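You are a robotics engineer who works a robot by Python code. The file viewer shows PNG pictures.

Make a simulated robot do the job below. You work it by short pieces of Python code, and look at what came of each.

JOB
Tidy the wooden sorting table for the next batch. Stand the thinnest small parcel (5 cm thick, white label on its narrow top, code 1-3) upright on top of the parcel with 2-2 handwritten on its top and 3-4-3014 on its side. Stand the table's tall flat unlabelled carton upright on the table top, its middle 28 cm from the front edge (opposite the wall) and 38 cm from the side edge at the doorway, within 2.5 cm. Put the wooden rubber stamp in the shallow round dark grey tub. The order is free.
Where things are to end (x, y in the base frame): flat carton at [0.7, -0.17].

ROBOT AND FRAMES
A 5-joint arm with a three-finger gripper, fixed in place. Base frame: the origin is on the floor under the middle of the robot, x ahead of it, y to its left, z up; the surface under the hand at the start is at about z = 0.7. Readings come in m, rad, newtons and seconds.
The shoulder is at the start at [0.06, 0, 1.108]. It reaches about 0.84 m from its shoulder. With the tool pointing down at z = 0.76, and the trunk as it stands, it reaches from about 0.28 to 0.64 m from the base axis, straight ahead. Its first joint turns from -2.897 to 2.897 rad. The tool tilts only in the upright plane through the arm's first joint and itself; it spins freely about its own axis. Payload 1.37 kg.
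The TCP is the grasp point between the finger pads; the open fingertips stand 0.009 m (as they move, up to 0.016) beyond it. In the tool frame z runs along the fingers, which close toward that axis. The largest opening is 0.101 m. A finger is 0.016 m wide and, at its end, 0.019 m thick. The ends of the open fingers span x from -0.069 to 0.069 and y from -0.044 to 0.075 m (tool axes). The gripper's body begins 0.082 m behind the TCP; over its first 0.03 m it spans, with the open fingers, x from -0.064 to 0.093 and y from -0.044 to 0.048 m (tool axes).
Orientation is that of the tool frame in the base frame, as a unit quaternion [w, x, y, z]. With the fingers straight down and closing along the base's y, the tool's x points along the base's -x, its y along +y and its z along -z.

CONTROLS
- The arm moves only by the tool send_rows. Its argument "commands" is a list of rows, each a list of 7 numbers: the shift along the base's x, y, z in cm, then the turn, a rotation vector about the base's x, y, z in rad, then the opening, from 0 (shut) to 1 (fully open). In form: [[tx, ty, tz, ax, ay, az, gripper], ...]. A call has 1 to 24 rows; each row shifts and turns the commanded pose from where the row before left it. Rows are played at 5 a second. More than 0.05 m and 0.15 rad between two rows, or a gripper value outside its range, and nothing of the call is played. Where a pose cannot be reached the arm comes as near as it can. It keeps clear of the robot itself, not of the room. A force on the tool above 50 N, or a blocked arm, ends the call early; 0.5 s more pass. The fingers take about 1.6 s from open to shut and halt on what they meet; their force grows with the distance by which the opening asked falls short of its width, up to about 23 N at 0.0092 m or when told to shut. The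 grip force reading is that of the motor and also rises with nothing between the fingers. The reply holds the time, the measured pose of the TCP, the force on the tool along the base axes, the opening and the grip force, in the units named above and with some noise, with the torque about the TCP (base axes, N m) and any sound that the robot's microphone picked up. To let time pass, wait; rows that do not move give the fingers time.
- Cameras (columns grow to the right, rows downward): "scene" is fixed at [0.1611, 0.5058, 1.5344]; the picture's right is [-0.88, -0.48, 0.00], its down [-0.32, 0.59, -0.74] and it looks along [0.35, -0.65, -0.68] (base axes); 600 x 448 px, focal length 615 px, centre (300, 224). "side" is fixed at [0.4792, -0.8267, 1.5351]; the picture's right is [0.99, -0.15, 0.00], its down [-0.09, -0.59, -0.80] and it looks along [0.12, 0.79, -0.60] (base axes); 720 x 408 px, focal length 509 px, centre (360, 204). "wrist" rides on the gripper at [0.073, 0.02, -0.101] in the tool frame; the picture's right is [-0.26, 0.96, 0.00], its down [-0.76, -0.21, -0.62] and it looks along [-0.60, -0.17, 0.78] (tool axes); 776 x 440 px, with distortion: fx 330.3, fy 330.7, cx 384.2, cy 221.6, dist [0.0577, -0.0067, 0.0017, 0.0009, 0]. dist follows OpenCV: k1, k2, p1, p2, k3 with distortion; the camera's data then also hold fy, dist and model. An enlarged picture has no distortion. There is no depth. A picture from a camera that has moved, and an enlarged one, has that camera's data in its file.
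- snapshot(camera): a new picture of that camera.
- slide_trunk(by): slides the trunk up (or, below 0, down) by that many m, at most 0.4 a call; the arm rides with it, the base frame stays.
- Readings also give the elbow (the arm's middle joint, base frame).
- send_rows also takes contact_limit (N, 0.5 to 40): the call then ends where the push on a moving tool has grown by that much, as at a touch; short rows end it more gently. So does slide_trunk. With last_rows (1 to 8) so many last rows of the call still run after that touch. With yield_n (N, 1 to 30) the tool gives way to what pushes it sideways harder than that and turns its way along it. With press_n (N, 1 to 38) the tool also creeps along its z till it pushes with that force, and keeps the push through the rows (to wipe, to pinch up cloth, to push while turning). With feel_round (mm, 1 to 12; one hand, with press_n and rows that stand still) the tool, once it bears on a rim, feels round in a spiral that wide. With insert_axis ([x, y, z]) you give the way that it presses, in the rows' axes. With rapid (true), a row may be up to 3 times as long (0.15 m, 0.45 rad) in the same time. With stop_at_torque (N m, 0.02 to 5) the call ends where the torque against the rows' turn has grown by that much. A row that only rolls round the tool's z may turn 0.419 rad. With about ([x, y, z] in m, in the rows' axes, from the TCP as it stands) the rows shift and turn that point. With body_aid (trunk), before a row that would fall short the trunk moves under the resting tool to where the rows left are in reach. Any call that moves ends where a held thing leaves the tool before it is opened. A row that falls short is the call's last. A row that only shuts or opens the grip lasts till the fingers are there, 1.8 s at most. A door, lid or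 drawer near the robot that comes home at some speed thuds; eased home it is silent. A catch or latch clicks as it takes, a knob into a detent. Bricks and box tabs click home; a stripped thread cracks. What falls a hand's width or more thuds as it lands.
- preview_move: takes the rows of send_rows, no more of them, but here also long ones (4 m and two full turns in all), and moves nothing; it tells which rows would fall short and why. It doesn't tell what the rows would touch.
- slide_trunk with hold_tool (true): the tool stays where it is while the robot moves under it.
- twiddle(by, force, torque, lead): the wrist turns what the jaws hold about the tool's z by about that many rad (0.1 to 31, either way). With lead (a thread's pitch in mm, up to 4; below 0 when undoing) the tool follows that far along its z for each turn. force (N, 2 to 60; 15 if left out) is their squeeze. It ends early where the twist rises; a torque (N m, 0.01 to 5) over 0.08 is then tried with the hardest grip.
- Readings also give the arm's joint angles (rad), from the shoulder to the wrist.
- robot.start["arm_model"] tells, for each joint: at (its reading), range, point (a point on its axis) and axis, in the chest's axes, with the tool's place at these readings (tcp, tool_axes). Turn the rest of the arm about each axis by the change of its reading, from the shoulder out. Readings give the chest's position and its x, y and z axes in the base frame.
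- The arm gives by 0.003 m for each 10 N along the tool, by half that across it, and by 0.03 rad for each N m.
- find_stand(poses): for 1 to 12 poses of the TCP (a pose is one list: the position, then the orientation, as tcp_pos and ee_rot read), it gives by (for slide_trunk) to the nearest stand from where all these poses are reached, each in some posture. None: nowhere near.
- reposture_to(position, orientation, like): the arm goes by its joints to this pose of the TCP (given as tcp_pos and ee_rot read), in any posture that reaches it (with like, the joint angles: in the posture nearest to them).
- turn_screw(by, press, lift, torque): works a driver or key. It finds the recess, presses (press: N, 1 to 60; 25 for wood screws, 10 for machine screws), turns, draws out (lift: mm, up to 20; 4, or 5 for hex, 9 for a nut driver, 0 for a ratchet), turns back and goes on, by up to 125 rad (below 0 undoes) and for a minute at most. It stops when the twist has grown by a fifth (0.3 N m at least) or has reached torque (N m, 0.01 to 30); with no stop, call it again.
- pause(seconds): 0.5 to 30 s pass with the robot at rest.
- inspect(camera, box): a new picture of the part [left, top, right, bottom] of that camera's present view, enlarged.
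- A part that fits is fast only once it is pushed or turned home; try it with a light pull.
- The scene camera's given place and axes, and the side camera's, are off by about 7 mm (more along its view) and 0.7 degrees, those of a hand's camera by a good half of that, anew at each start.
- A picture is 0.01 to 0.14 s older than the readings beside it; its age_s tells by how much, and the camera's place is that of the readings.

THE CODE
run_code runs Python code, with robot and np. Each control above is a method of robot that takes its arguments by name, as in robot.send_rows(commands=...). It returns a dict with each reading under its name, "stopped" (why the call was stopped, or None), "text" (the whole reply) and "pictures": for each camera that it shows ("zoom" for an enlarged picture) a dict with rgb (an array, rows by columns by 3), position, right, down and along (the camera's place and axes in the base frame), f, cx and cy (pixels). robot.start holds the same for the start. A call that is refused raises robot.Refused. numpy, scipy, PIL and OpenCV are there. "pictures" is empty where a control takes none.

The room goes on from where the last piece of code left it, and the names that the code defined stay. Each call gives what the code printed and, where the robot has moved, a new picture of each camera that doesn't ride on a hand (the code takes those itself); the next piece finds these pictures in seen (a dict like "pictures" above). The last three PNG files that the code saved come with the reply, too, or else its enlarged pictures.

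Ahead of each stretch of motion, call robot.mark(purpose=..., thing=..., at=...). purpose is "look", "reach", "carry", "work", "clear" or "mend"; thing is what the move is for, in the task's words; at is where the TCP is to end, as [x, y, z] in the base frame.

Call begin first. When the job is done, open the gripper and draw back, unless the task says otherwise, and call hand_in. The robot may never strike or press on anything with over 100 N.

Request:
begin()

```text
The code runs in /workdir/runs/start0.
clock: 0.0
tcp_pos: [0.4901, 0.0162, 1.136]
ee_rot: [0.0, -0.001, 1.0, 0.0]
wrist_force: [0.5, -0.1, 0.5]
moment: [0.01, 0.0, -0.02]
width: 0.0983
grip_force: 0.0
joint angles: [-0.035, 0.41, 0.0, 1.419, 0.0, 1.314, 0.035]
elbow: [0.227, 0.0032, 1.4057]
trunk travel left (down, up): [-0.507, 0.083]
chest position: [0.001, 0.0011, 1.1092]
chest axes: [[1.0, -0.0002, 0.0], [0.0002, 1.0, -0.0007], [0.0, 0.0007, 1.0]]
at 0 s; pictures: scene, side
```

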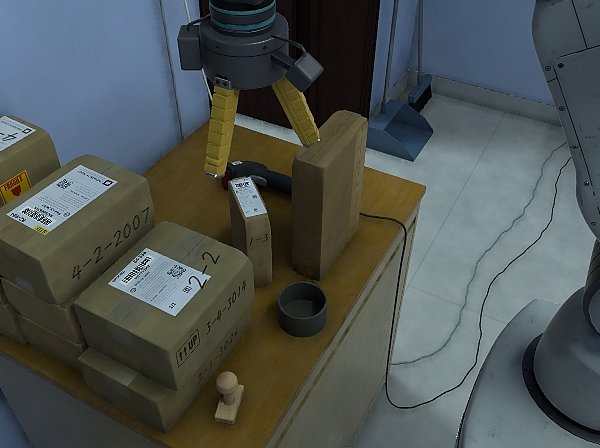

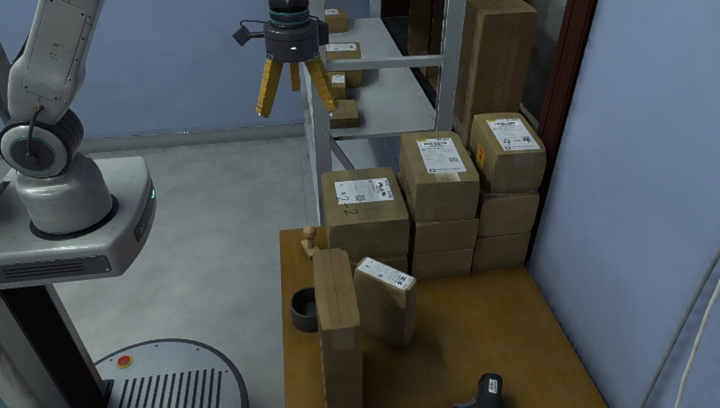

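```python
import json
from PIL import Image
st=robot.start
for k,v in st.items():
    if k!='pictures': print(k, v)
for c,p in st['pictures'].items():
    print(c,{k:v for k,v in p.items() if k!='rgb'})
w=robot.snapshot(camera='wrist')
p=w['pictures']['wrist']; print({k:v for k,v in p.items() if k!='rgb'})
W0=p
Image.fromarray(p['rgb']).save('w0.png')
S0=robot.inspect(camera='scene',box=[0,0,600,448])['pictures']['zoom']
print({k:v for k,v in S0.items() if k!='rgb'},S0['rgb'].shape)
Image.fromarray(S0['rgb']).save('s0.png')
```

```text
stopped None
text clock: 0.0
tcp_pos: [0.4901, 0.0162, 1.136]
ee_rot: [0.0, -0.001, 1.0, 0.0]
wrist_force: [0.5, -0.1, 0.5]
moment: [0.01, 0.0, -0.02]
width: 0.0983
grip_force: 0.0
joint angles: [-0.035, 0.41, 0.0, 1.419, 0.0, 1.314, 0.035]
elbow: [0.227, 0.0032, 1.4057]
trunk travel left (down, up): [-0.507, 0.083]
chest position: [0.001, 0.0011, 1.1092]
chest axes: [[1.0, -0.0002, 0.0], [0.0002, 1.0, -0.0007], [0.0, 0.0007, 1.0]]
clock 0.0
tcp_pos [0.4901, 0.0162, 1.136]
ee_rot [0.0, -0.001, 1.0, 0.0]
wrist_force [0.5, -0.1, 0.5]
moment [0.01, 0.0, -0.02]
width 0.0983
grip_force 0.0
joint angles [-0.035, 0.41, 0.0, 1.419, 0.0, 1.314, 0.035]
elbow [0.227, 0.0032, 1.4057]
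trunk travel left (down, up) [-0.507, 0.083]
chest position [0.001, 0.0011, 1.1092]
chest axes [[1.0, -0.0002, 0.0], [0.0002, 1.0, -0.0007], [0.0, 0.0007, 1.0]]
arm_model {'at': [-0.03438, 0.40998, 0.0, 1.41808, 0.0, 1.31353, 0.03473], 'range': [[-2.86234, 2.86234], [-1.46608, 2.05949], [0.0, 0.0], [0.03491, 2.56563], [0.0, 0.0], [-2.00713, 2.00713], [-3.00197, 3.00197]], 'point': [[0.06, -0.0007, -0.1563], [0.06, -0.0008, 0.0001], [0.1004, 0.0005, 0.093], [0.2266, 0.0047, 0.2959], [0.317, 0.0078, 0.3083], [0.49, 0.0138, 0.2628], [0.49, 0.0139, 0.1928]], 'axis': [[0.0, 0.0007, -1.0], [-0.0345, 0.9994, 0.0007], [0.0, 0.0, 0.0], [-0.0345, 0.9994, 0.0007], [0.0, 0.0, 0.0], [-0.0345, 0.9994, 0.0007], [0.0, 0.0007, -1.0]], 'slides': [False, False, False, False, False, False, False], 'tcp': [0.49, 0.014, 0.0279], 'tool_axes': [[-1.0, 0.0002, 0.0], [0.0002, 1.0, 0.0007], [0.0, 0.0007, -1.0]]}
scene {'position': array([0.1611, 0.5058, 1.5344]), 'right': array([-0.8777, -0.4793,  0.    ]), 'down': array([-0.3243,  0.5939, -0.7363]), 'along': array([ 0.3529, -0.6462, -0.6766]), 'f': 615.4, 'cx': 300.0, 'cy': 224.0, 'age_s': 0.036}
wrist {'position': array([0.416 , 0.0352, 1.2383]), 'right': array([ 2.652e-01,  9.642e-01, -9.000e-04]), 'down': array([ 0.7548, -0.2072,  0.6224]), 'along': array([ 0.5999, -0.1657, -0.7827]), 'f': 330.3, 'cx': 384.2, 'cy': 221.6, 'fy': 330.7, 'dist': array([ 0.0577, -0.0067,  0.0017,  0.0009,  0.    ]), 'model': 'radial', 'age_s': 0.032}
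side {'position': array([ 0.4792, -0.8267,  1.5351]), 'right': array([ 0.9887, -0.1502,  0.    ]), 'down': array([-0.0898, -0.5911, -0.8016]), 'along': array([ 0.1204,  0.7925, -0.5979]), 'f': 509.0, 'cx': 360.0, 'cy': 204.0, 'age_s': 0.024}
{'position': array([0.416 , 0.0352, 1.2383]), 'right': array([ 2.652e-01,  9.642e-01, -9.000e-04]), 'down': array([ 0.7548, -0.2072,  0.6224]), 'along': array([ 0.5999, -0.1657, -0.7827]), 'f': 330.3, 'cx': 384.2, 'cy': 221.6, 'fy': 330.7, 'dist': array([ 0.0577, -0.0067,  0.0017,  0.0009,  0.    ]), 'model': 'radial', 'age_s': 0.032}
{'position': array([0.1611, 0.5058, 1.5344]), 'right': array([-0.8777, -0.4793,  0.    ]), 'down': array([-0.3243,  0.5939, -0.7363]), 'along': array([ 0.3529, -0.6462, -0.6766]), 'f': 615.4, 'cx': 300.0, 'cy': 224.0, 'age_s': 0.036} (448, 600, 3)
at 0 s; pictures: w0.png, s0.png
```

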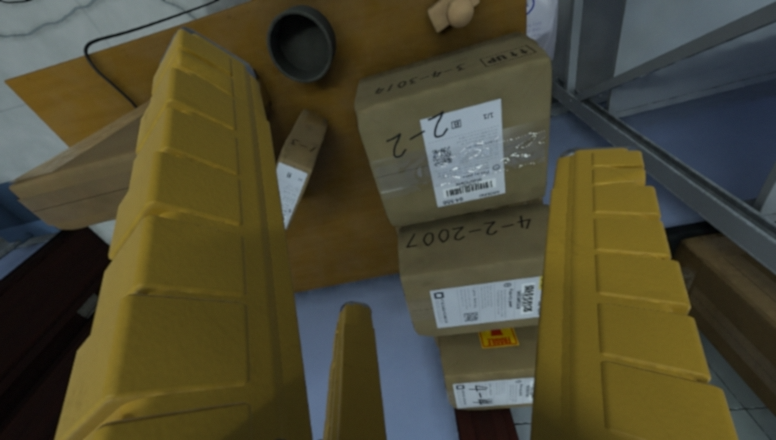

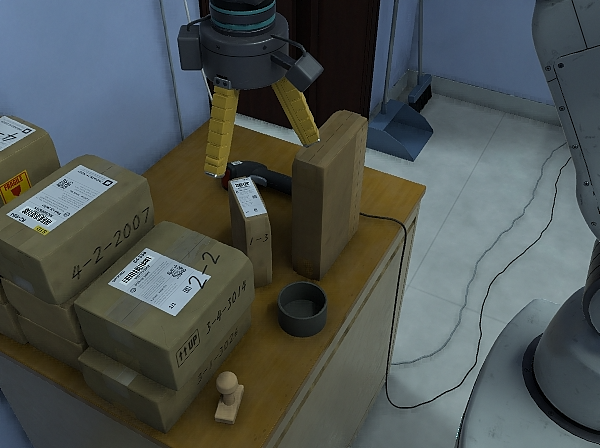

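```python
def zoom(cam,box,name):
    p=robot.inspect(camera=cam,box=box)['pictures']['zoom']
    print(name,{k:v for k,v in p.items() if k!='rgb'},p['rgb'].shape)
    Image.fromarray(p['rgb']).save(name+'.png')
    return p
A1=zoom('scene',[190,100,440,290],'a1')
B1=zoom('side',[250,225,480,408],'b1')
A2=zoom('scene',[170,270,370,440],'a2')
```

```text
a1 {'position': array([0.1611, 0.5058, 1.5344]), 'right': array([-0.8777, -0.4793,  0.    ]), 'down': array([-0.3243,  0.5939, -0.7363]), 'along': array([ 0.3529, -0.6462, -0.6766]), 'f': 1451.1, 'cx': 264.6, 'cy': 292.4, 'age_s': 0.036} (448, 600, 3)
b1 {'position': array([ 0.4792, -0.8267,  1.5351]), 'right': array([ 0.9887, -0.1502,  0.    ]), 'down': array([-0.0898, -0.5911, -0.8016]), 'along': array([ 0.1204,  0.7925, -0.5979]), 'f': 1134.9, 'cx': 348.9, 'cy': -46.8, 'age_s': 0.024} (408, 720, 3)
a2 {'position': array([0.1611, 0.5058, 1.5344]), 'right': array([-0.8777, -0.4793,  0.    ]), 'down': array([-0.3243,  0.5939, -0.7363]), 'along': array([ 0.3529, -0.6462, -0.6766]), 'f': 1621.9, 'cx': 379.1, 'cy': -121.2, 'age_s': 0.036} (448, 600, 3)
at 0 s; pictures: a1.png, b1.png, a2.png
```

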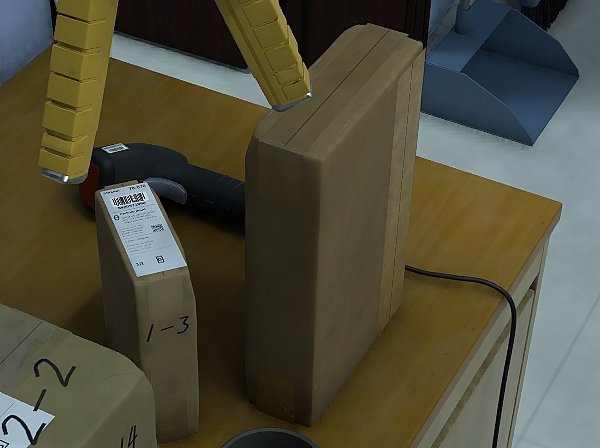

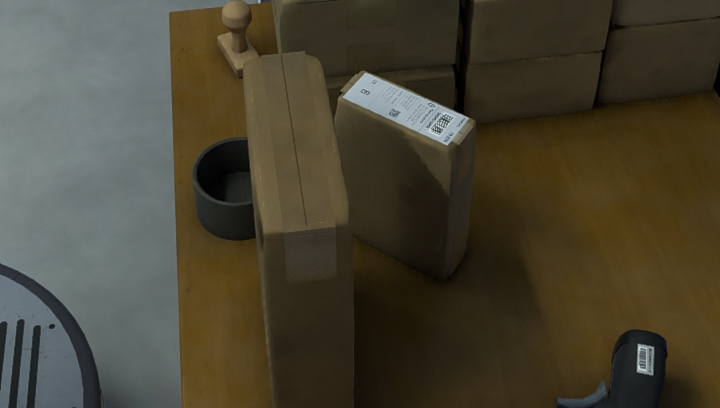

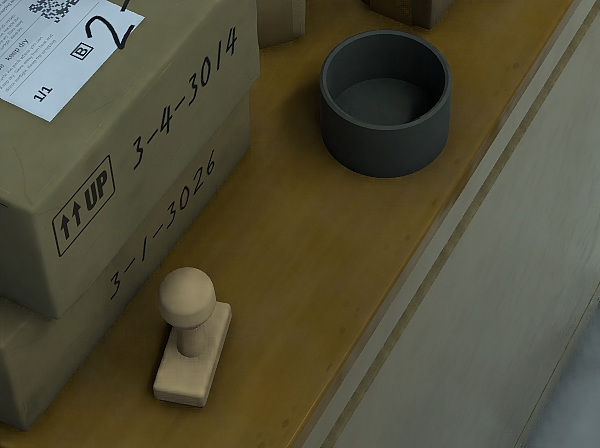

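```python
import cv2
def ray(p,u,v):
    if 'dist' in p:
        K=np.array([[p['f'],0,p['cx']],[0,p['fy'],p['cy']],[0,0,1]])
        x,y=cv2.undistortPoints(np.array([[[u,v]]],float),K,np.array(p['dist']))[0,0]
    else:
        x=(u-p['cx'])/p['f']; y=(v-p['cy'])/p['f']
    d=p['along']+x*p['right']+y*p['down']
    return np.array(p['position']),d/np.linalg.norm(d)
def onz(p,u,v,z):
    o,d=ray(p,u,v); return o+d*(z-o[2])/d[2]
def tri(*obs):
    A=np.zeros((3,3));b=np.zeros(3);rs=[]
    for p,u,v in obs:
        o,d=ray(p,u,v);M=np.eye(3)-np.outer(d,d);A+=M;b+=M@o;rs.append((o,M))
    X=np.linalg.solve(A,b)
    return X,[round(float(np.linalg.norm(M@(X-o))),4) for o,M in rs]
def proj(p,X):
    X=np.atleast_2d(np.array(X,float))-p['position']
    c=np.stack([X@p['right'],X@p['down'],X@p['along']],1)
    if 'dist' in p:
        K=np.array([[p['f'],0,p['cx']],[0,p['fy'],p['cy']],[0,0,1]])
        return cv2.projectPoints(c,np.zeros(3),np.zeros(3),K,np.array(p['dist']))[0][:,0]
    return np.stack([p['cx']+p['f']*c[:,0]/c[:,2],p['cy']+p['f']*c[:,1]/c[:,2]],1)
np.set_printoptions(precision=4,suppress=True)
def zoom(cam,box,name):
    p=robot.inspect(camera=cam,box=box)['pictures']['zoom']
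    Image.fromarray(p['rgb']).save(name+'.png')
    return p
A3=zoom('scene',[195,165,315,295],'a3')
B3=zoom('side',[330,250,450,355],'b3')
C3=zoom('wrist',[230,0,400,240],'c3')
```

```text
at 0 s; pictures: a3.png, b3.png, c3.png
```

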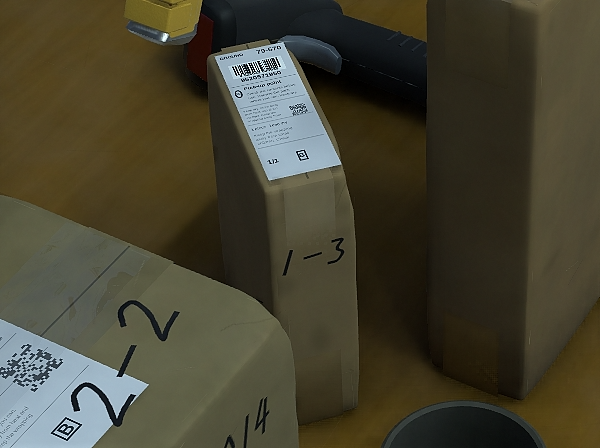

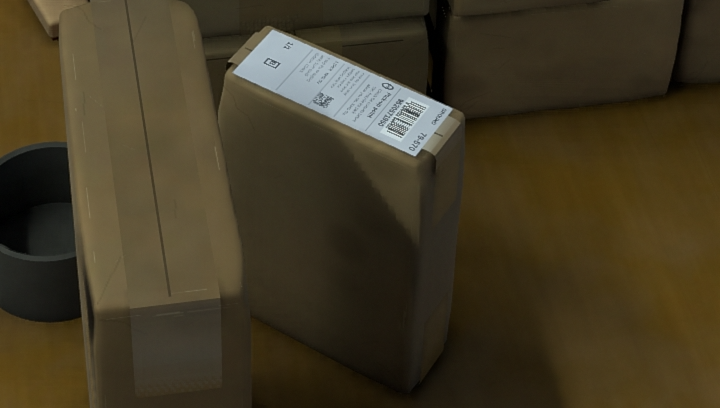

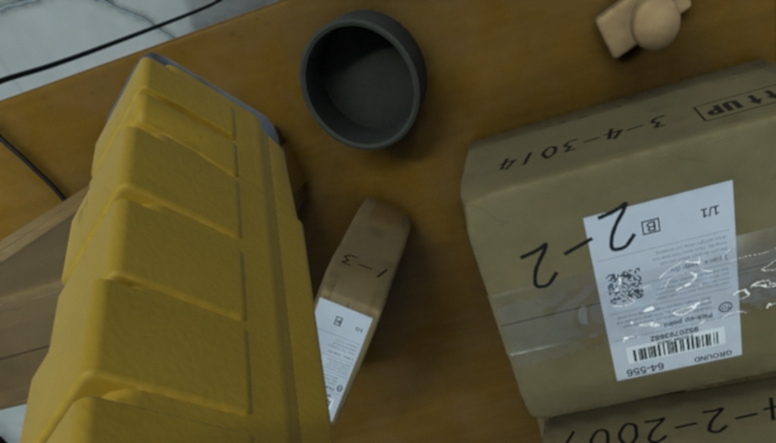

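```python
A4=zoom('scene',[60,210,270,400],'a4')
B4=zoom('side',[290,155,430,270],'b4')
C4=zoom('wrist',[340,0,570,240],'c4')
```

```text
at 0 s; pictures: a4.png, b4.png, c4.png
```

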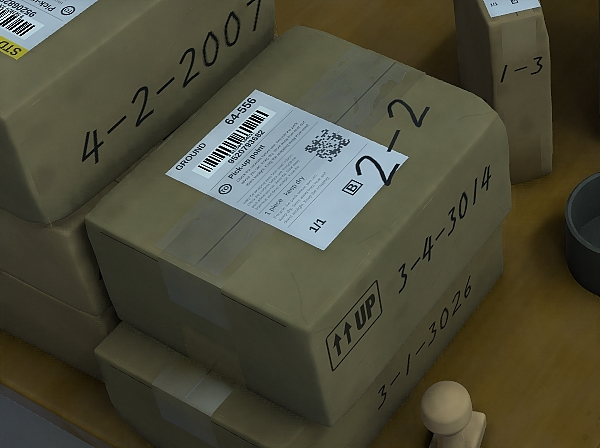

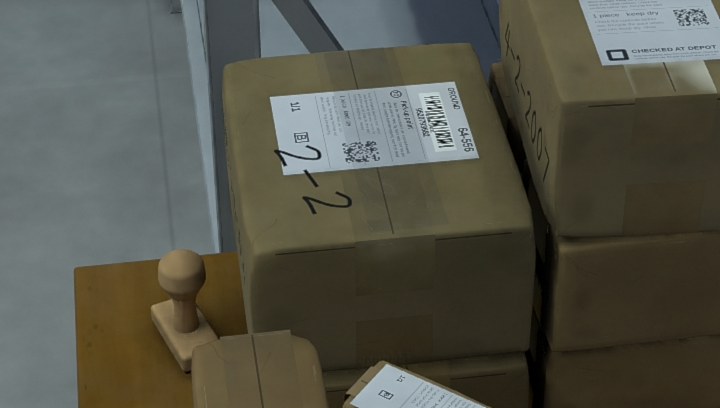

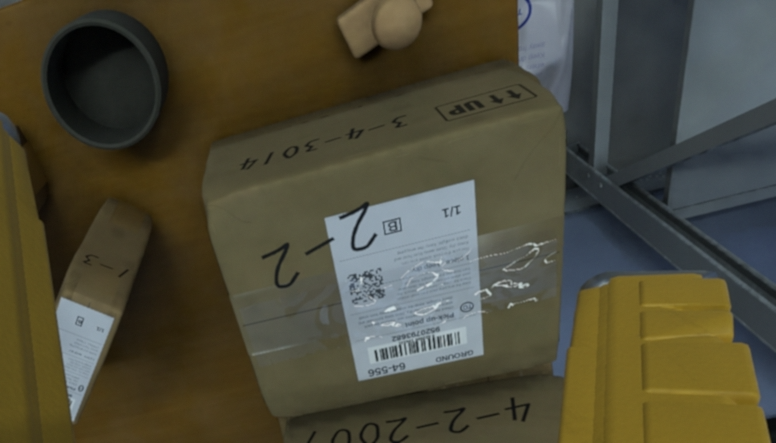

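```python
pts={
'L_ground':[(A4,165.5,173),(B4,454,82),(C4,483.5,354)],
'L_64':[(A4,256,89.5),(B4,479,157.5),(C4,359,380.5)],
'L_11':[(A4,324,250),(B4,270,97),(C4,473.5,180)],
'L_2':[(A4,408.5,157.5),(B4,283.5,175.5),(C4,325,217)],
'l_11':[(A3,268.5,180.5),(B3,273,30),(C3,373.5,319)],
'l_B':[(A3,341.5,164),(B3,233,72),(C3,320,297)],
'l_gr':[(A3,215,56),(B3,453,108.5)],
'l_79':[(A3,283,42),(B3,415.5,156.5)],
'knob':[(A2,187,295),(B4,182,272),(C4,398,23)],
'tub':[(A2,385,79),(C4,101,81.5)],
}
for k,o in pts.items():
    print(k,*tri(*o))
    if len(o)==3: print('    ',tri(o[0],o[1]),tri(o[0],o[2]),tri(o[1],o[2]))
A5=zoom('scene',[270,100,390,290],'a5')
B5=zoom('side',[280,235,400,408],'b5')
A6=zoom('scene',[160,0,340,190],'a6')
```

```text
L_ground [0.683  0.1221 0.8837] [0.0028, 0.0028, 0.0012]
     (array([0.6828, 0.1231, 0.8837]), [0.0027, 0.0027]) (array([0.6835, 0.1213, 0.8808]), [0.0015, 0.0015]) (array([0.6834, 0.121 , 0.8858]), [0.0015, 0.0015])
L_64 [0.6821 0.0379 0.8835] [0.004, 0.0034, 0.0027]
     (array([0.6817, 0.0403, 0.883 ]), [0.0032, 0.0032]) (array([0.6858, 0.0352, 0.8763]), [0.0021, 0.0021]) (array([0.682 , 0.0357, 0.8874]), [0.0016, 0.0016])
L_11 [0.5631 0.1233 0.8829] [0.0022, 0.0036, 0.0022]
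     (array([0.5633, 0.1249, 0.8834]), [0.0027, 0.0027]) (array([0.5635, 0.1222, 0.8786]), [0.0002, 0.0002]) (array([0.5632, 0.1212, 0.8861]), [0.0024, 0.0024])
L_2 [0.5621 0.0391 0.8823] [0.0029, 0.0037, 0.0033]
     (array([0.5624, 0.042 , 0.8823]), [0.0025, 0.0025]) (array([0.5647, 0.036 , 0.8736]), [0.0001, 0.0001]) (array([0.5618, 0.0364, 0.8866]), [0.0024, 0.0024])
l_11 [ 0.6008 -0.1136  0.863 ] [0.0052, 0.0032, 0.0049]
     (array([ 0.6008, -0.1094,  0.8609]), [0.0026, 0.0026]) (array([ 0.6126, -0.1288,  0.8393]), [0.0007, 0.0007]) (array([ 0.6005, -0.1166,  0.8685]), [0.0015, 0.0015])
l_B [ 0.5761 -0.1407  0.8634] [0.0056, 0.0037, 0.0055]
     (array([ 0.5766, -0.136 ,  0.861 ]), [0.0028, 0.0028]) (array([ 0.5885, -0.1602,  0.8353]), [0.0006, 0.0006]) (array([ 0.5759, -0.1439,  0.8692]), [0.0022, 0.0022])
l_gr [ 0.6762 -0.1768  0.8609] [0.0032, 0.0032]
l_79 [ 0.6521 -0.2037  0.8602] [0.003, 0.003]
knob [0.498  0.1116 0.7562] [0.0013, 0.0036, 0.0033]
     (array([0.4992, 0.1131, 0.7564]), [0.0021, 0.0021]) (array([0.4973, 0.1106, 0.7524]), [0.0014, 0.0014]) (array([0.498 , 0.1094, 0.7595]), [0.0031, 0.0031])
tub [ 0.4828 -0.1007  0.7275] [0.0045, 0.0045]
at 0 s; pictures: a5.png, b5.png, a6.png
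```

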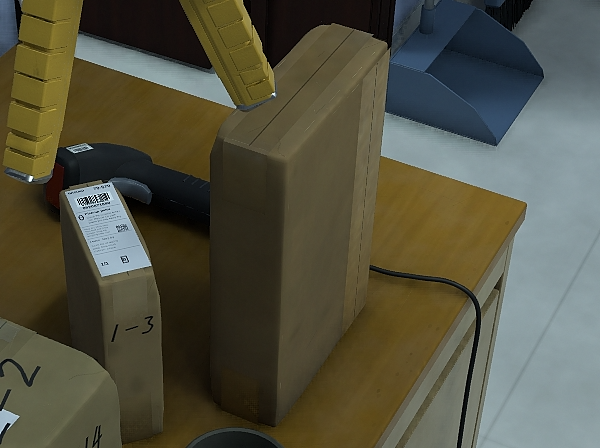

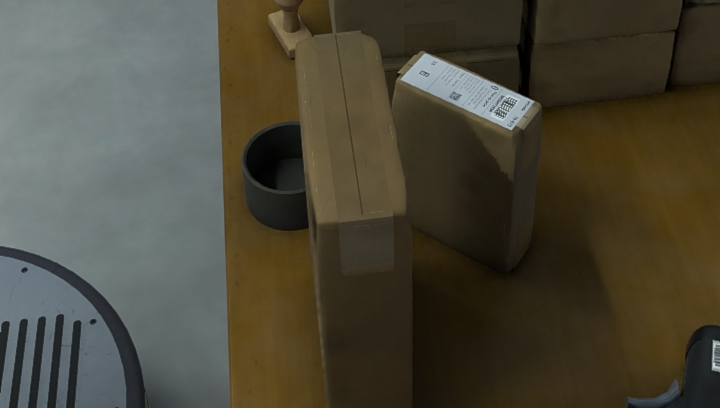

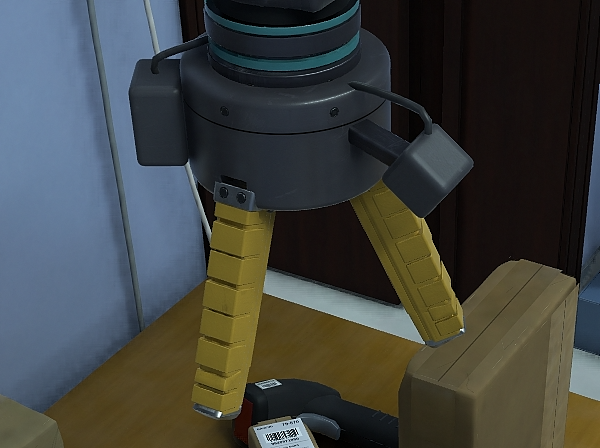

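```python
B6=zoom('side',[220,0,360,130],'b6')
A7=zoom('scene',[280,100,380,180],'a7')
B7=zoom('side',[290,240,390,345],'b7')
```

```text
at 0 s; pictures: b6.png, a7.png, b7.png
```

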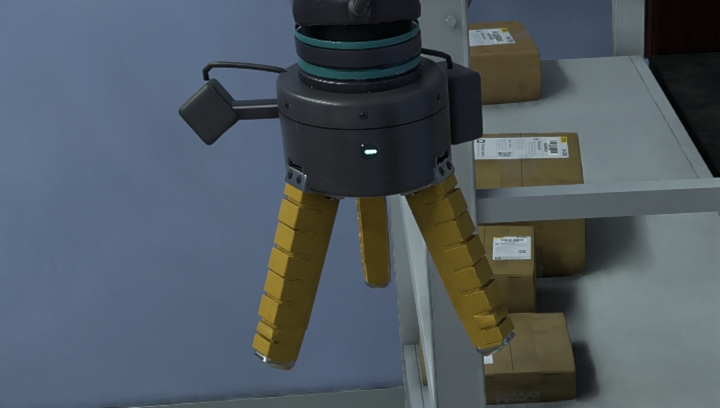

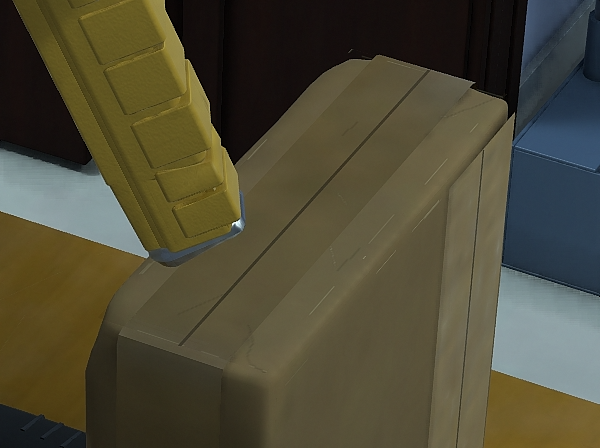

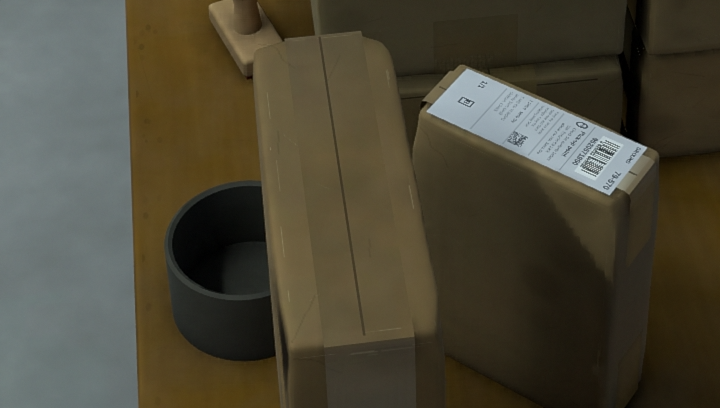

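```python
A8=zoom('scene',[0,105,170,260],'a8')
B8=zoom('side',[395,105,555,225],'b8')
C8=zoom('wrist',[395,200,560,420],'c8')
```

```text
at 0 s; pictures: a8.png, b8.png, c8.png
```

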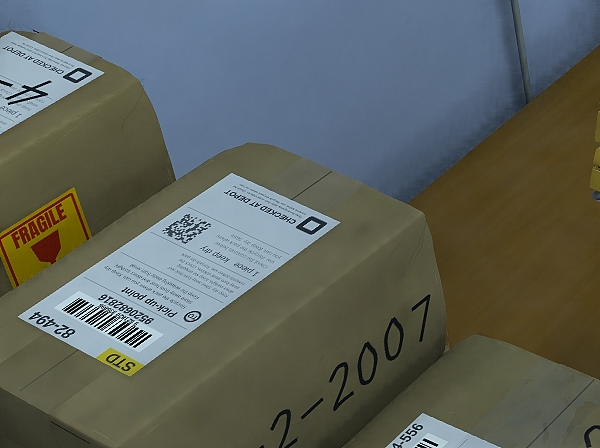

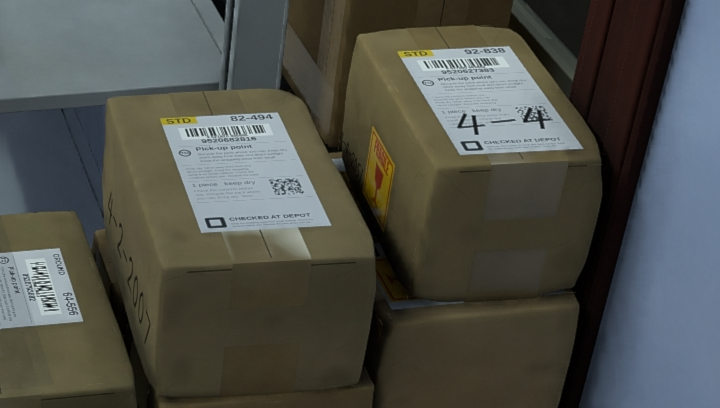

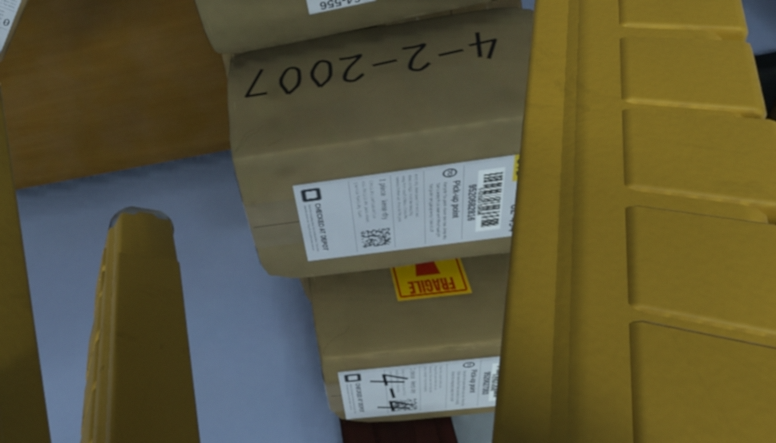

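```python
A9=zoom('scene',[180,360,280,435],'a9')
B9=zoom('side',[265,210,385,278],'b9')
C9=zoom('wrist',[400,0,530,74],'c9')
```

```text
at 0 s; pictures: a9.png, b9.png, c9.png
```

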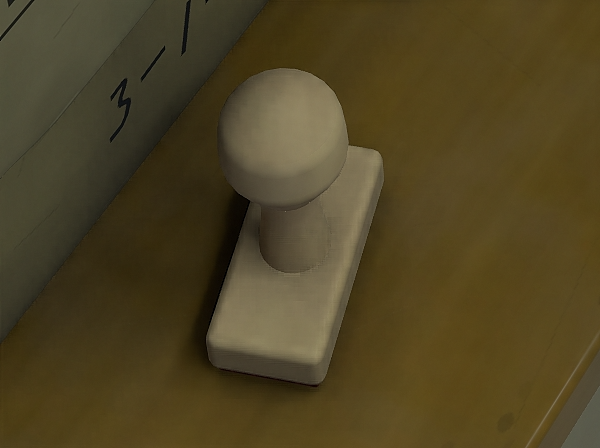

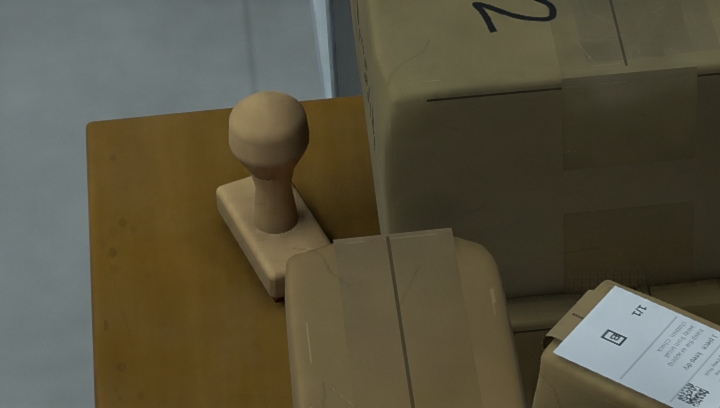

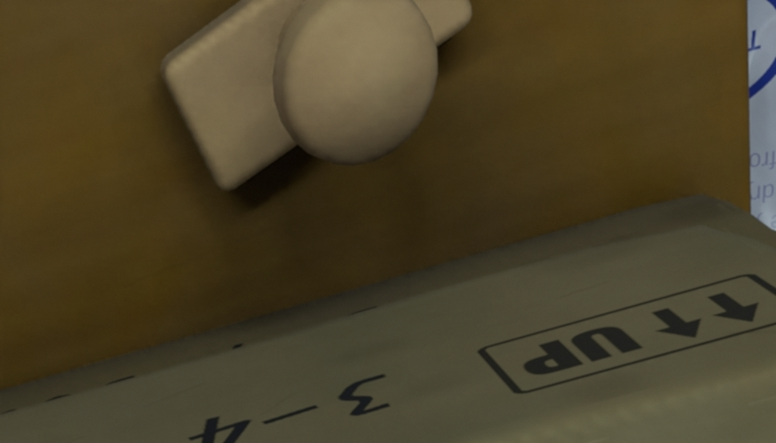

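```python
from scipy.optimize import least_squares
from scipy.spatial.transform import Rotation as Rot
SC=st['pictures']['scene'];SD=st['pictures']['side']
def camid(p):
    if np.allclose(p['position'],SC['position'],atol=1e-3): return 0
    if np.allclose(p['position'],SD['position'],atol=1e-3): return 1
    return 2
pts.update({
'M_sq':[(A8,340.5,222.5),(B8,201,233),(C8,292,185)],
'M_dep':[(A8,232,173),(B8,331.5,225.5),(C8,307.5,261.5)],
'M_82':[(A8,18,316.5),(B8,278,112)],
'M_std':[(A8,130,377),(B8,160,117.5)],
'N_sq':[(A8,104.5,73),(B8,459.5,154.5),(C8,338,372)],
'N_dep':[(A8,12,31.5),(B8,583,148.5),(C8,346,419)],
'frag':[(A8,74,187),(C8,398,301)],
'seam_n':[(A7,180,345),(B7,320.5,36)],
'seam_f':[(A7,430,70),(B7,364,335)],
'knob':[(A9,283,138),(B9,269,134),(C9,356,76)],
})
pts.pop('tub')
def corr(p,cp):
    i=camid(p); q=dict(p)
    A=np.stack([p['right'],p['down'],p['along']],1)
    A2_=A@Rot.from_rotvec(cp[i,3:]).as_matrix()
    q['position']=p['position']+A@cp[i,:3]
    q['right'],q['down'],q['along']=A2_.T
    return q
def BA(pts,flat=[],extra=None,weak=('knob','seam_n','seam_f')):
    names=list(pts)
    X0=np.array([tri(*pts[k])[0] for k in names])
    sig=np.array([[.004,.004,.007,.007,.007,.007]]*2+[[.0025,.0025,.004,.004,.004,.004]])
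    def res(x):
        cp=x[:18].reshape(3,6);X=x[18:].reshape(-1,3);r=list((cp/sig).ravel())
        D=dict(zip(names,X))
        for k,Xi in zip(names,X):
            for p,u,v in pts[k]:
                s=max(1.0,p['f']/1500)*(3 if k in weak else 1)
                r+=list((proj(corr(p,cp),Xi)[0]-[u,v])/s)
        for g in flat:
            z=np.array([D[k][2] for k in g]); r+=list((z-z.mean())/0.0007)
        if extra: r+=list(extra(cp,D))
        return np.array(r)
    s=least_squares(res,np.r_[np.zeros(18),X0.ravel()],x_scale=0.01)
    print('cost',s.cost,len(s.fun))
    return s.x[:18].reshape(3,6),dict(zip(names,s.x[18:].reshape(-1,3)))
flat=[['L_ground','L_64','L_11','L_2'],['l_11','l_B','l_gr','l_79'],['M_sq','M_dep','M_82','M_std'],['seam_n','seam_f']]
CP,P=BA(pts,flat)
print(CP)
for k,v in P.items(): print(k,v)
c=lambda p:corr(p,CP)
print('table corner near door',onz(c(A1),562,204,.7),' other',onz(c(B9),86,123,.7), onz(c(B1),181,400,.7), onz(c(B1),716,93,.7))
print('parcel bottom', onz(c(A3),357,407,.7),onz(c(A3),300,424,.7),onz(c(B3),410,393,.7),onz(c(B3),443,352,.7),onz(c(B3),252,317,.7))
print('carton bottom', onz(c(A3),522,400,.7),onz(c(A3),432,366,.7),onz(c(A1),402,305,.7))
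print('stamp base', onz(c(A9),318,387,.7),onz(c(A9),214,369,.7),onz(c(B9),277,302,.7))
```

```text
cost 4.851305775275617 126
[[ 0.001  -0.0026 -0.0032  0.0075  0.0027 -0.0049]
 [-0.0003 -0.0005  0.0003 -0.0004 -0.0046  0.0009]
 [ 0.0004 -0.0006  0.0025  0.0002 -0.0009  0.0016]]
L_ground [0.6782 0.1181 0.8899]
L_64 [0.6774 0.0349 0.8897]
L_11 [0.5595 0.119  0.8896]
L_2 [0.5586 0.0359 0.8893]
l_11 [ 0.5974 -0.1154  0.8694]
l_B [ 0.5731 -0.1424  0.8695]
l_gr [ 0.6721 -0.1823  0.8696]
l_79 [ 0.6482 -0.2094  0.8694]
knob [0.4949 0.1075 0.7619]
M_sq [0.7395 0.0036 0.9703]
M_dep [ 0.8182 -0.0009  0.9707]
M_82 [0.8258 0.1358 0.9707]
M_std [0.7472 0.1406 0.9707]
N_sq [0.8922 0.0023 1.0111]
N_dep [ 0.9666 -0.0024  1.0112]
frag [0.8754 0.0526 0.9754]
seam_n [ 0.5207 -0.1866  0.9638]
seam_f [ 0.5203 -0.3514  0.9638]
table corner near door [ 0.4191 -0.5492  0.7   ]  other [0.4193 0.2001 0.7   ] [ 0.4184 -0.2938  0.7   ] [ 0.9871 -0.0213  0.7   ]
parcel bottom [ 0.569  -0.1416  0.7   ] [ 0.5892 -0.1166  0.7   ] [ 0.653  -0.2126  0.7   ] [ 0.6754 -0.1901  0.7   ] [ 0.5808 -0.1528  0.7   ]
carton bottom [ 0.4945 -0.1887  0.7   ] [ 0.5487 -0.1872  0.7   ] [ 0.4908 -0.3517  0.7   ]
stamp base [0.4739 0.1311 0.7   ] [0.4995 0.1396 0.7   ] [0.4922 0.0762 0.7   ]
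at 0 s; pictures: none, as the robot has not moved
```

```python
def boxedges(cx,cy,z0,z1,L,T,yaw):
    a=np.array([np.cos(yaw),np.sin(yaw),0]);b=np.array([-np.sin(yaw),np.cos(yaw),0])
    V={(i,j,k):np.array([cx,cy,z])+i*a*L/2+j*b*T/2 for i in(-1,1) for j in(-1,1) for k,z in((-1,z0),(1,z1))}
    return [np.array([V[m],V[n]]) for m in V for n in V if m<n and sum(x!=y for x,y in zip(m,n))==1]
def circ(cx,cy,z,r):
    t=np.linspace(0,2*np.pi,50);return [np.stack([cx+r*np.cos(t),cy+r*np.sin(t),z+0*t],1)]
def overlay(p,lines,name=None,col=(255,40,40),cc=True):
    q=c(p) if cc else p
    im=np.ascontiguousarray((255*(p['rgb']/255.)**0.7).astype(np.uint8))
    for l in lines:
        if len(l)==2: l=np.linspace(l[0],l[1],8)
        uv=proj(q,l)
        cv2.polylines(im,[(uv*16).astype(np.int32)],False,col,1,cv2.LINE_AA,4)
    if name: Image.fromarray(im).save(name+'.png')
    return im
A10=zoom('scene',[252,270,352,345],'a10')
B10=zoom('side',[255,275,375,343],'b10')
C10=zoom('wrist',[225,0,375,90],'c10')
```

```text
at 0 s; pictures: a10.png, b10.png, c10.png
```

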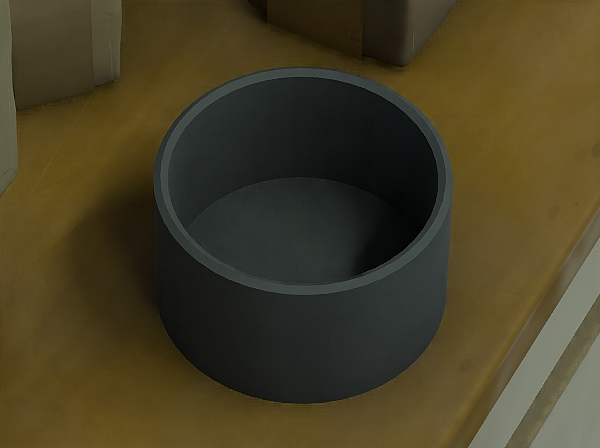

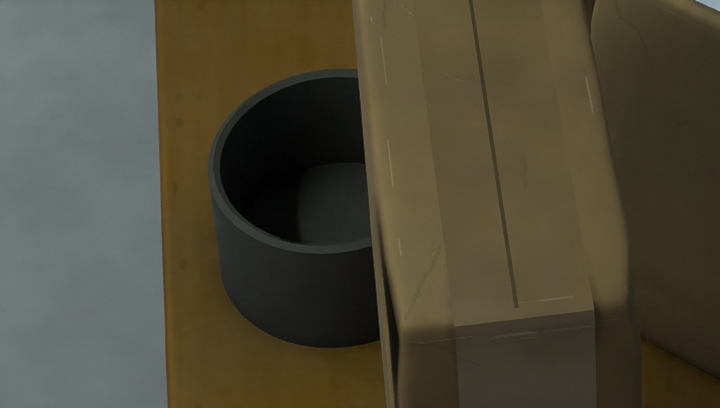

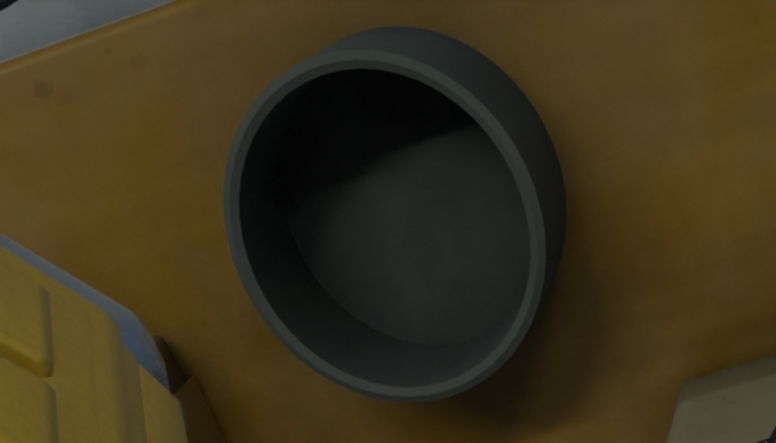

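```python
inner=[(A10,168,180),(A10,438,180),(A10,303,77),(A10,303,285),(B10,220,168),(B10,335,77),(B10,325,245),(C10,239,200),(C10,531,245),(C10,362,69),(C10,410,387)]
def r_(x): return [np.linalg.norm(onz(c(p),u,v,x[2])[:2]-x[:2])-x[3] for p,u,v in inner]
s=least_squares(r_,[.48,-.1,.75,.04]);print(s.x,s.fun);TUB=s.x
for p,u,v in [(A10,303,403),(A10,165,335),(A10,440,325),(B10,335,348),(C10,398,27),(C10,566,205)]:
    print(np.linalg.norm(onz(c(p),u,v,.7)[:2]-TUB[:2]))
for z in (.7,.703,.706,.71): print(z,[np.linalg.norm(onz(c(p),u,v,z)[:2]-TUB[:2]) for p,u,v in [(A10,302,177),(B10,345,163),(C10,430,345)]])
# stamp
for z in (.714,.717,.72):
  print(z,[onz(c(p),u,v,z)[:2] for p,u,v in [(A9,205,343),(A9,324,363),(A9,383,150),(C9,161,66),(C9,224,193),(C9,476,16),(B9,215,188),(B9,270,281)]])
for p,a,b in [(A9,(218,135),(348,135)),(B9,(229,132),(309,132)),(C9,(274,76),(438,70))]:
    print('knob d',np.linalg.norm(onz(c(p),*a,.762)-onz(c(p),*b,.762)))
L=boxedges(.5205,-.269,.7,.9635,.172,.062,np.pi/2)+boxedges(.6227,-.1624,.7,.869,.122,.048,np.radians(-41.8))
overlay(A5,L,'o1');overlay(B5,L,'o2')
L2=boxedges(.618,.05,.79,.889,.205,.165,np.pi/2)
overlay(A4,L2,'o3');
```

```text
[ 0.481  -0.098   0.7472  0.0383] [-0.0001 -0.0002  0.      0.0004 -0.0001  0.0002  0.      0.0003 -0.0003
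 -0.0002  0.    ]
0.04265883827646319
0.043563830974214325
0.042367547854184506
0.042897887001488534
0.042220166370800345
0.042069903667942
0.7 [np.float64(0.04107089676340615), np.float64(0.04108714150582317), np.float64(0.039306135594421254)]
0.703 [np.float64(0.03847741974409067), np.float64(0.0383418486446738), np.float64(0.03850869833683207)]
0.706 [np.float64(0.03588395730593118), np.float64(0.035599112105322864), np.float64(0.037720615225998684)]
0.71 [np.float64(0.03242603611721355), np.float64(0.031947244454443205), np.float64(0.03668542957395036)]
0.714 [array([0.4998, 0.1409]), array([0.471 , 0.1312]), array([0.491 , 0.0729]), array([0.4893, 0.0736]), array([0.5177, 0.0827]), array([0.4985, 0.1417]), array([0.4717, 0.1329]), array([0.4901, 0.0736])]
0.717 [array([0.4986, 0.1422]), array([0.4698, 0.1326]), array([0.4898, 0.0745]), array([0.4889, 0.0733]), array([0.5171, 0.0825]), array([0.4981, 0.1411]), array([0.4717, 0.1294]), array([0.4901, 0.0703])]
0.72 [array([0.4973, 0.1436]), array([0.4687, 0.134 ]), array([0.4886, 0.076 ]), array([0.4885, 0.0731]), array([0.5165, 0.0822]), array([0.4976, 0.1405]), array([0.4718, 0.1259]), array([0.49 , 0.067])]
knob d 0.03180505864944688
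knob d 0.03157437120076542
knob d 0.032927279845572706
at 0 s; pictures: o1.png, o2.png, o3.png
```

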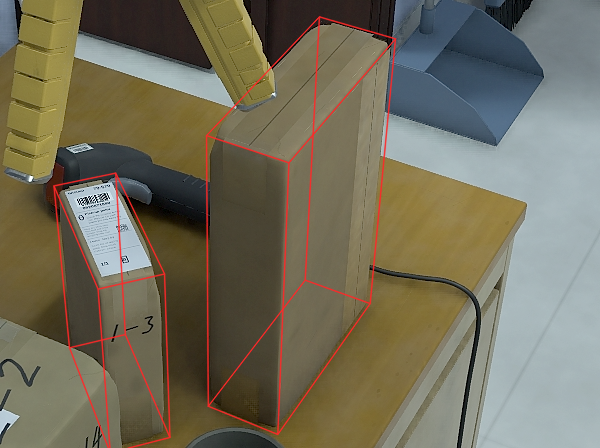

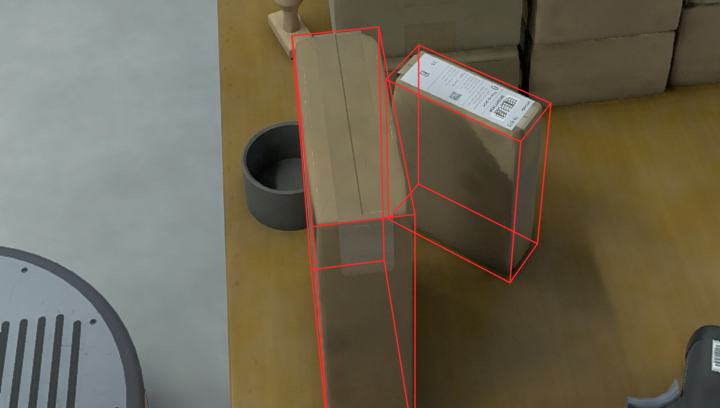

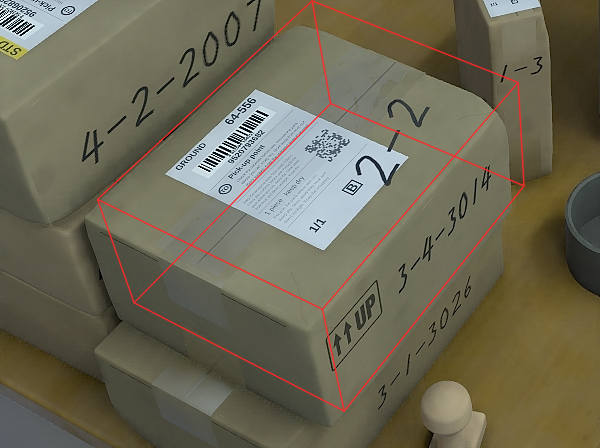

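```python
print('2-2 top corners',[onz(c(p),u,v,.889)[:2] for p,u,v in [(A4,84,216),(A4,309,331),(A4,507,110),(A4,292,22),(B4,222,62),(B4,472,42),(B4,535,228),(B4,251,253)]])
print('UP frame',tri((c(A4),326,339),(c(C4),536,96)),tri((c(A4),335,372),(c(C4),519,83)),tri((c(A4),376,280),(c(C4),446,122)),tri((c(A4),382,313),(c(C4),434,107)))
print('seam',tri((c(B4),394,234),(c(A4),391,62)),onz(c(B4),394,234,.889),onz(c(B4),349,52,.889))
print('lower box foot',onz(c(A2),27,431,.7),onz(c(A2),248,150,.7),onz(c(A9),0,343,.7),onz(c(A9),268,2,.7))
print('4-2 corners',[onz(c(p),u,v,.970)[:2] for p,u,v in [(B8,106,92),(B8,162,268),(B8,378,255),(A8,428,212)]])
T0=np.array(st['tcp_pos']);R0=Rot.from_quat(np.roll(st['ee_rot'],-1)).as_matrix()
# finger outline in its own radial plane
def onplane(p,u,v,X0,n):
    o,d=ray(p,u,v);return o+d*((X0-o)@n)/(d@n)
def fing(p,u,v,ang,side,T=T0,R=R0):
    e=R@np.array([np.cos(ang),np.sin(ang),0]);n=R@np.array([-np.sin(ang),np.cos(ang),0])
    s=np.sign((p['position']-T)@n)*side
    X=onplane(p,u,v,T+n*s,n)-T
    return round(X@e,4),round(X@R[:,2],4)
a=np.radians
print('f330 scene inner',[fing(c(A6),u,v,a(330),.008) for u,v in [(351,202),(385,265),(424,340),(433,347)]],'outer',[fing(c(A6),u,v,a(330),.008) for u,v in [(438,255),(463,312),(465,330)]])
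print('f330 side inner',[fing(c(B6),u,v,a(330),.008) for u,v in [(339,200),(320,270),(296,360),(290,370)]],'outer',[fing(c(B6),u,v,a(330),-.008) for u,v in [(286,183),(270,262),(253,347)]])
print('f210 side inner',[fing(c(B6),u,v,a(210),.008) for u,v in [(405,197),(440,272),(475,347),(482,355)]],'outer',[fing(c(B6),u,v,a(210),-.008) for u,v in [(455,178),(485,252),(514,330)]])
G1=zoom('side',[235,45,355,122],'g1')
G2=zoom('scene',[190,65,335,185],'g2')
```

```text
2-2 top corners [array([0.6978, 0.1661]), array([0.5326, 0.1679]), array([ 0.5281, -0.0277]), array([ 0.6984, -0.0284]), array([0.533, 0.165]), array([0.699 , 0.1638]), array([ 0.6959, -0.0361]), array([ 0.5322, -0.0341])]
UP frame (array([0.5308, 0.1584, 0.8713]), [0.0003, 0.0003]) (array([0.5297, 0.1588, 0.8417]), [0.0003, 0.0003]) (array([0.5313, 0.1109, 0.8705]), [0.0002, 0.0002]) (array([0.5306, 0.1112, 0.8401]), [0.0003, 0.0003])
seam (array([ 0.6161, -0.0283,  0.8889]), [0.0013, 0.0013]) [ 0.6149 -0.0293  0.889 ] [0.6167 0.1642 0.889 ]
lower box foot [0.5521 0.1904 0.7   ] [ 0.5493 -0.037   0.7   ] [0.5507 0.1597 0.7   ] [0.5493 0.0413 0.7   ]
4-2 corners [array([0.7201, 0.1816]), array([ 0.7081, -0.0282]), array([ 0.8354, -0.0343]), array([ 0.7066, -0.0253])]
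f330 scene inner [(np.float64(0.0259), np.float64(-0.074)), (np.float64(0.0408), np.float64(-0.0412)), (np.float64(0.0593), np.float64(0.001)), (np.float64(0.0637), np.float64(0.0052))] outer [(np.float64(0.0653), np.float64(-0.0463)), (np.float64(0.0777), np.float64(-0.0148)), (np.float64(0.079), np.float64(-0.0045))]
f330 side inner [(np.float64(0.0255), np.float64(-0.0824)), (np.float64(0.0412), np.float64(-0.0475)), (np.float64(0.0618), np.float64(-0.0009)), (np.float64(0.0661), np.float64(0.0037))] outer [(np.float64(0.0469), np.float64(-0.092)), (np.float64(0.0618), np.float64(-0.0523)), (np.float64(0.0784), np.float64(-0.0077))]
f210 side inner [(np.float64(0.0238), np.float64(-0.0815)), (np.float64(0.0418), np.float64(-0.0421)), (np.float64(0.0607), np.float64(-0.0009)), (np.float64(0.0648), np.float64(0.0033))] outer [(np.float64(0.0459), np.float64(-0.0892)), (np.float64(0.0617), np.float64(-0.0502)), (np.float64(0.0775), np.float64(-0.0068))]
at 0 s; pictures: g1.png, g2.png
```

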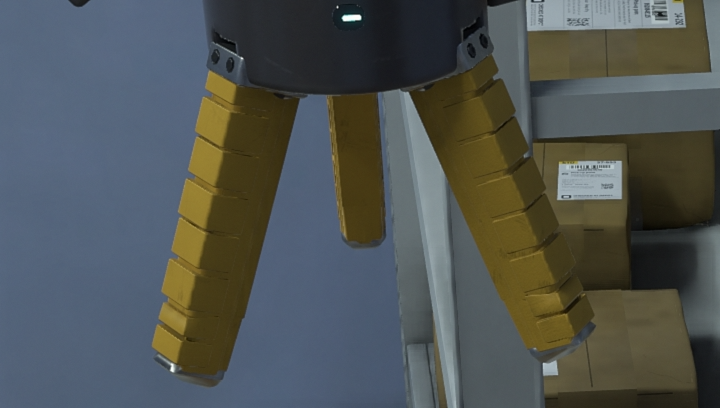

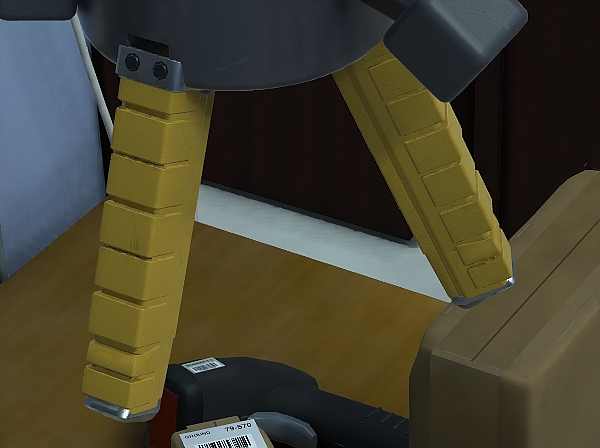

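```python
from scipy.interpolate import PchipInterpolator
AX=np.array([0.061,0.0004]);RD=np.diag([-1.,1,-1])
def az(p): return np.arctan2(p[1]-AX[1],p[0]-AX[0])
def ori(p,tilt,yaw):
    "tilt (deg, + = fingers point outward), yaw = heading of tool +y (deg)"
    z=az(p);ax=np.array([np.sin(z),-np.cos(z),0])
    return Rot.from_rotvec(ax*np.radians(tilt)).as_matrix()@Rot.from_euler('z',yaw-90,degrees=True).as_matrix()@RD
def Rof(r): return Rot.from_quat(np.roll(r['ee_rot'],-1)).as_matrix()
def state_of(r,g,yawref=180):
    p=np.array(r['tcp_pos']);R=Rof(r);z=az(p)
    t=np.degrees(np.arctan2(R[:2,2]@[np.cos(z),np.sin(z)],-R[2,2]))
    y=Rot.from_rotvec(-np.array([np.sin(z),-np.cos(z),0])*np.radians(t)).apply(R[:,1])
    yw=np.degrees(np.arctan2(y[1],y[0]));yw=(yw-yawref+180)%360-180+yawref
    return np.r_[p,t,yw,g]
CUR=state_of(st,1.0);CUR[3]=0
def plan(wps,v=0.032,w=0.12,ramp=2.0,cur=None):
    Wp=np.array([CUR if cur is None else cur]+[list(x) for x in wps],float)
    d=[max(np.linalg.norm(b[:3]-a_[:3])/v,np.radians(np.hypot(*(b[3:5]-a_[3:5])))/w,0.3) for a_,b in zip(Wp,Wp[1:])]
    s=np.r_[0,np.cumsum(d)];f=PchipInterpolator(s,Wp)
    u=np.linspace(0,s[-1],400);Q=f(u);dq=np.diff(Q,axis=0)
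    L=np.r_[0,np.cumsum(np.maximum(np.maximum(np.linalg.norm(dq[:,:3],axis=1)/v,np.radians(np.hypot(dq[:,3],dq[:,4]))/w),1e-6))]
    n=max(2,int(np.ceil(L[-1]+ramp)));t=(np.arange(n)+.5)
    sp=np.minimum(1,np.minimum(t,n-t)/ramp);cs=np.cumsum(sp)/sp.sum()*L[-1]
    return f(np.interp(cs,L,u))
def rows_of(Q,cur=None):
    a_=CUR if cur is None else cur;rows=[]
    for q in Q:
        rv=Rot.from_matrix(ori(q[:3],q[3],q[4])@ori(a_[:3],a_[3],a_[4]).T).as_rotvec()
        rows.append([float(x) for x in np.r_[(q[:3]-a_[:3])*100,rv,np.clip(q[5],0,1)]]);a_=q
    return rows
def go(Q,**kw):
    global CUR,LAST
    rows=rows_of(Q);assert len(rows)<=24,len(rows)
    r=robot.send_rows(commands=rows,**kw);LAST=r
    CUR=np.array(Q[-1],float)
    m=state_of(r,CUR[5],CUR[4])
    print(r['text']);print('aim',CUR,'\ngot',m)
    if r['stopped']: CUR=m
    return r
def grip_pts(g):
    rt=0.006+0.053*g;Pn=[]
    for an in np.radians([90,210,330]):
        e=np.array([np.cos(an),np.sin(an),0]);n=np.array([-np.sin(an),np.cos(an),0])
        for s in np.linspace(0,1,8):
            r=0.022+(rt-0.022)*s;z=-0.082+s*(0.098-0.007*g*g)
            for dr in (0,0.025-0.006*s):
                for dn in(-.008,.008): Pn.append(e*(r+dr)+n*dn+[0,0,z])
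    for z in np.linspace(-.082,-.26,8):
        for t in np.linspace(0,2*np.pi,20): Pn.append([.05*np.cos(t),.05*np.sin(t),z])
    for z in(-.085,-.13):
        for y in(-.02,0,.02): Pn.append([-.066,y,z])
        for y in(0,.02,.045): Pn+= [[.095,y,z],[.07,y,z]]
    return np.array(Pn)
OBS={'22':(.615,.0665,.775,.889,.202,.171,np.pi/2),'low':(.63,.075,.7,.78,.23,.162,np.pi/2),'42':(.778,.075,.7,.971,.22,.145,np.pi/2),'44':(.93,.08,.7,1.012,.22,.15,np.pi/2),
 'carton':(.5205,-.269,.7,.9635,.172,.061,np.pi/2),'small':(.6227,-.1624,.7,.869,.12,.047,np.radians(-41.8)),'table':(.705,-.175,0,.7,.75,.572,np.pi/2)}
def sdbox(X,b):
    cx,cy,z0,z1,L,T,yw=b;d=X-[cx,cy,(z0+z1)/2]
    q=np.abs(np.stack([d[:,0]*np.cos(yw)+d[:,1]*np.sin(yw),-d[:,0]*np.sin(yw)+d[:,1]*np.cos(yw),d[:,2]],1))-[L/2,T/2,(z1-z0)/2]
    return np.linalg.norm(np.maximum(q,0),axis=1)+np.minimum(q.max(1),0)
def clear(Q,held=None,skip=()):
    out={}
    for i,q in enumerate(Q):
        Pn=grip_pts(q[5]) if held is None else held
        X=Pn@ori(q[:3],q[3],q[4]).T+q[:3]
        for k,b in OBS.items():
            if k in skip: continue
            d=float(sdbox(X,b).min())
            if k not in out or d<out[k][0]: out[k]=(round(d,4),i)
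    return out
KN=np.array([.4947,.1073,.763]);zt=ori(KN,18,180)[:,2]
Q=plan([[*(KN-.17*zt),16,172,.5],[*(KN-.06*zt),18,180,.5]])
print(len(Q),clear(Q));print(clear([np.r_[KN-.004*zt,18,180,.5]]))
print(robot.preview_move(commands=rows_of(Q))['text'])
```

```text
18 {'22': (0.0169, 17), 'low': (0.0493, 17), '42': (0.1929, 17), '44': (0.316, 0), 'carton': (0.1886, 17), 'small': (0.1783, 17), 'table': (0.0905, 17)}
{'22': (0.0049, 0), 'low': (0.0196, 0), '42': (0.1761, 0), '44': (0.3256, 0), 'carton': (0.1888, 0), 'small': (0.1668, 0), 'table': (0.0372, 0)}
every row is in reach
at 0 s; pictures: scene, side
```

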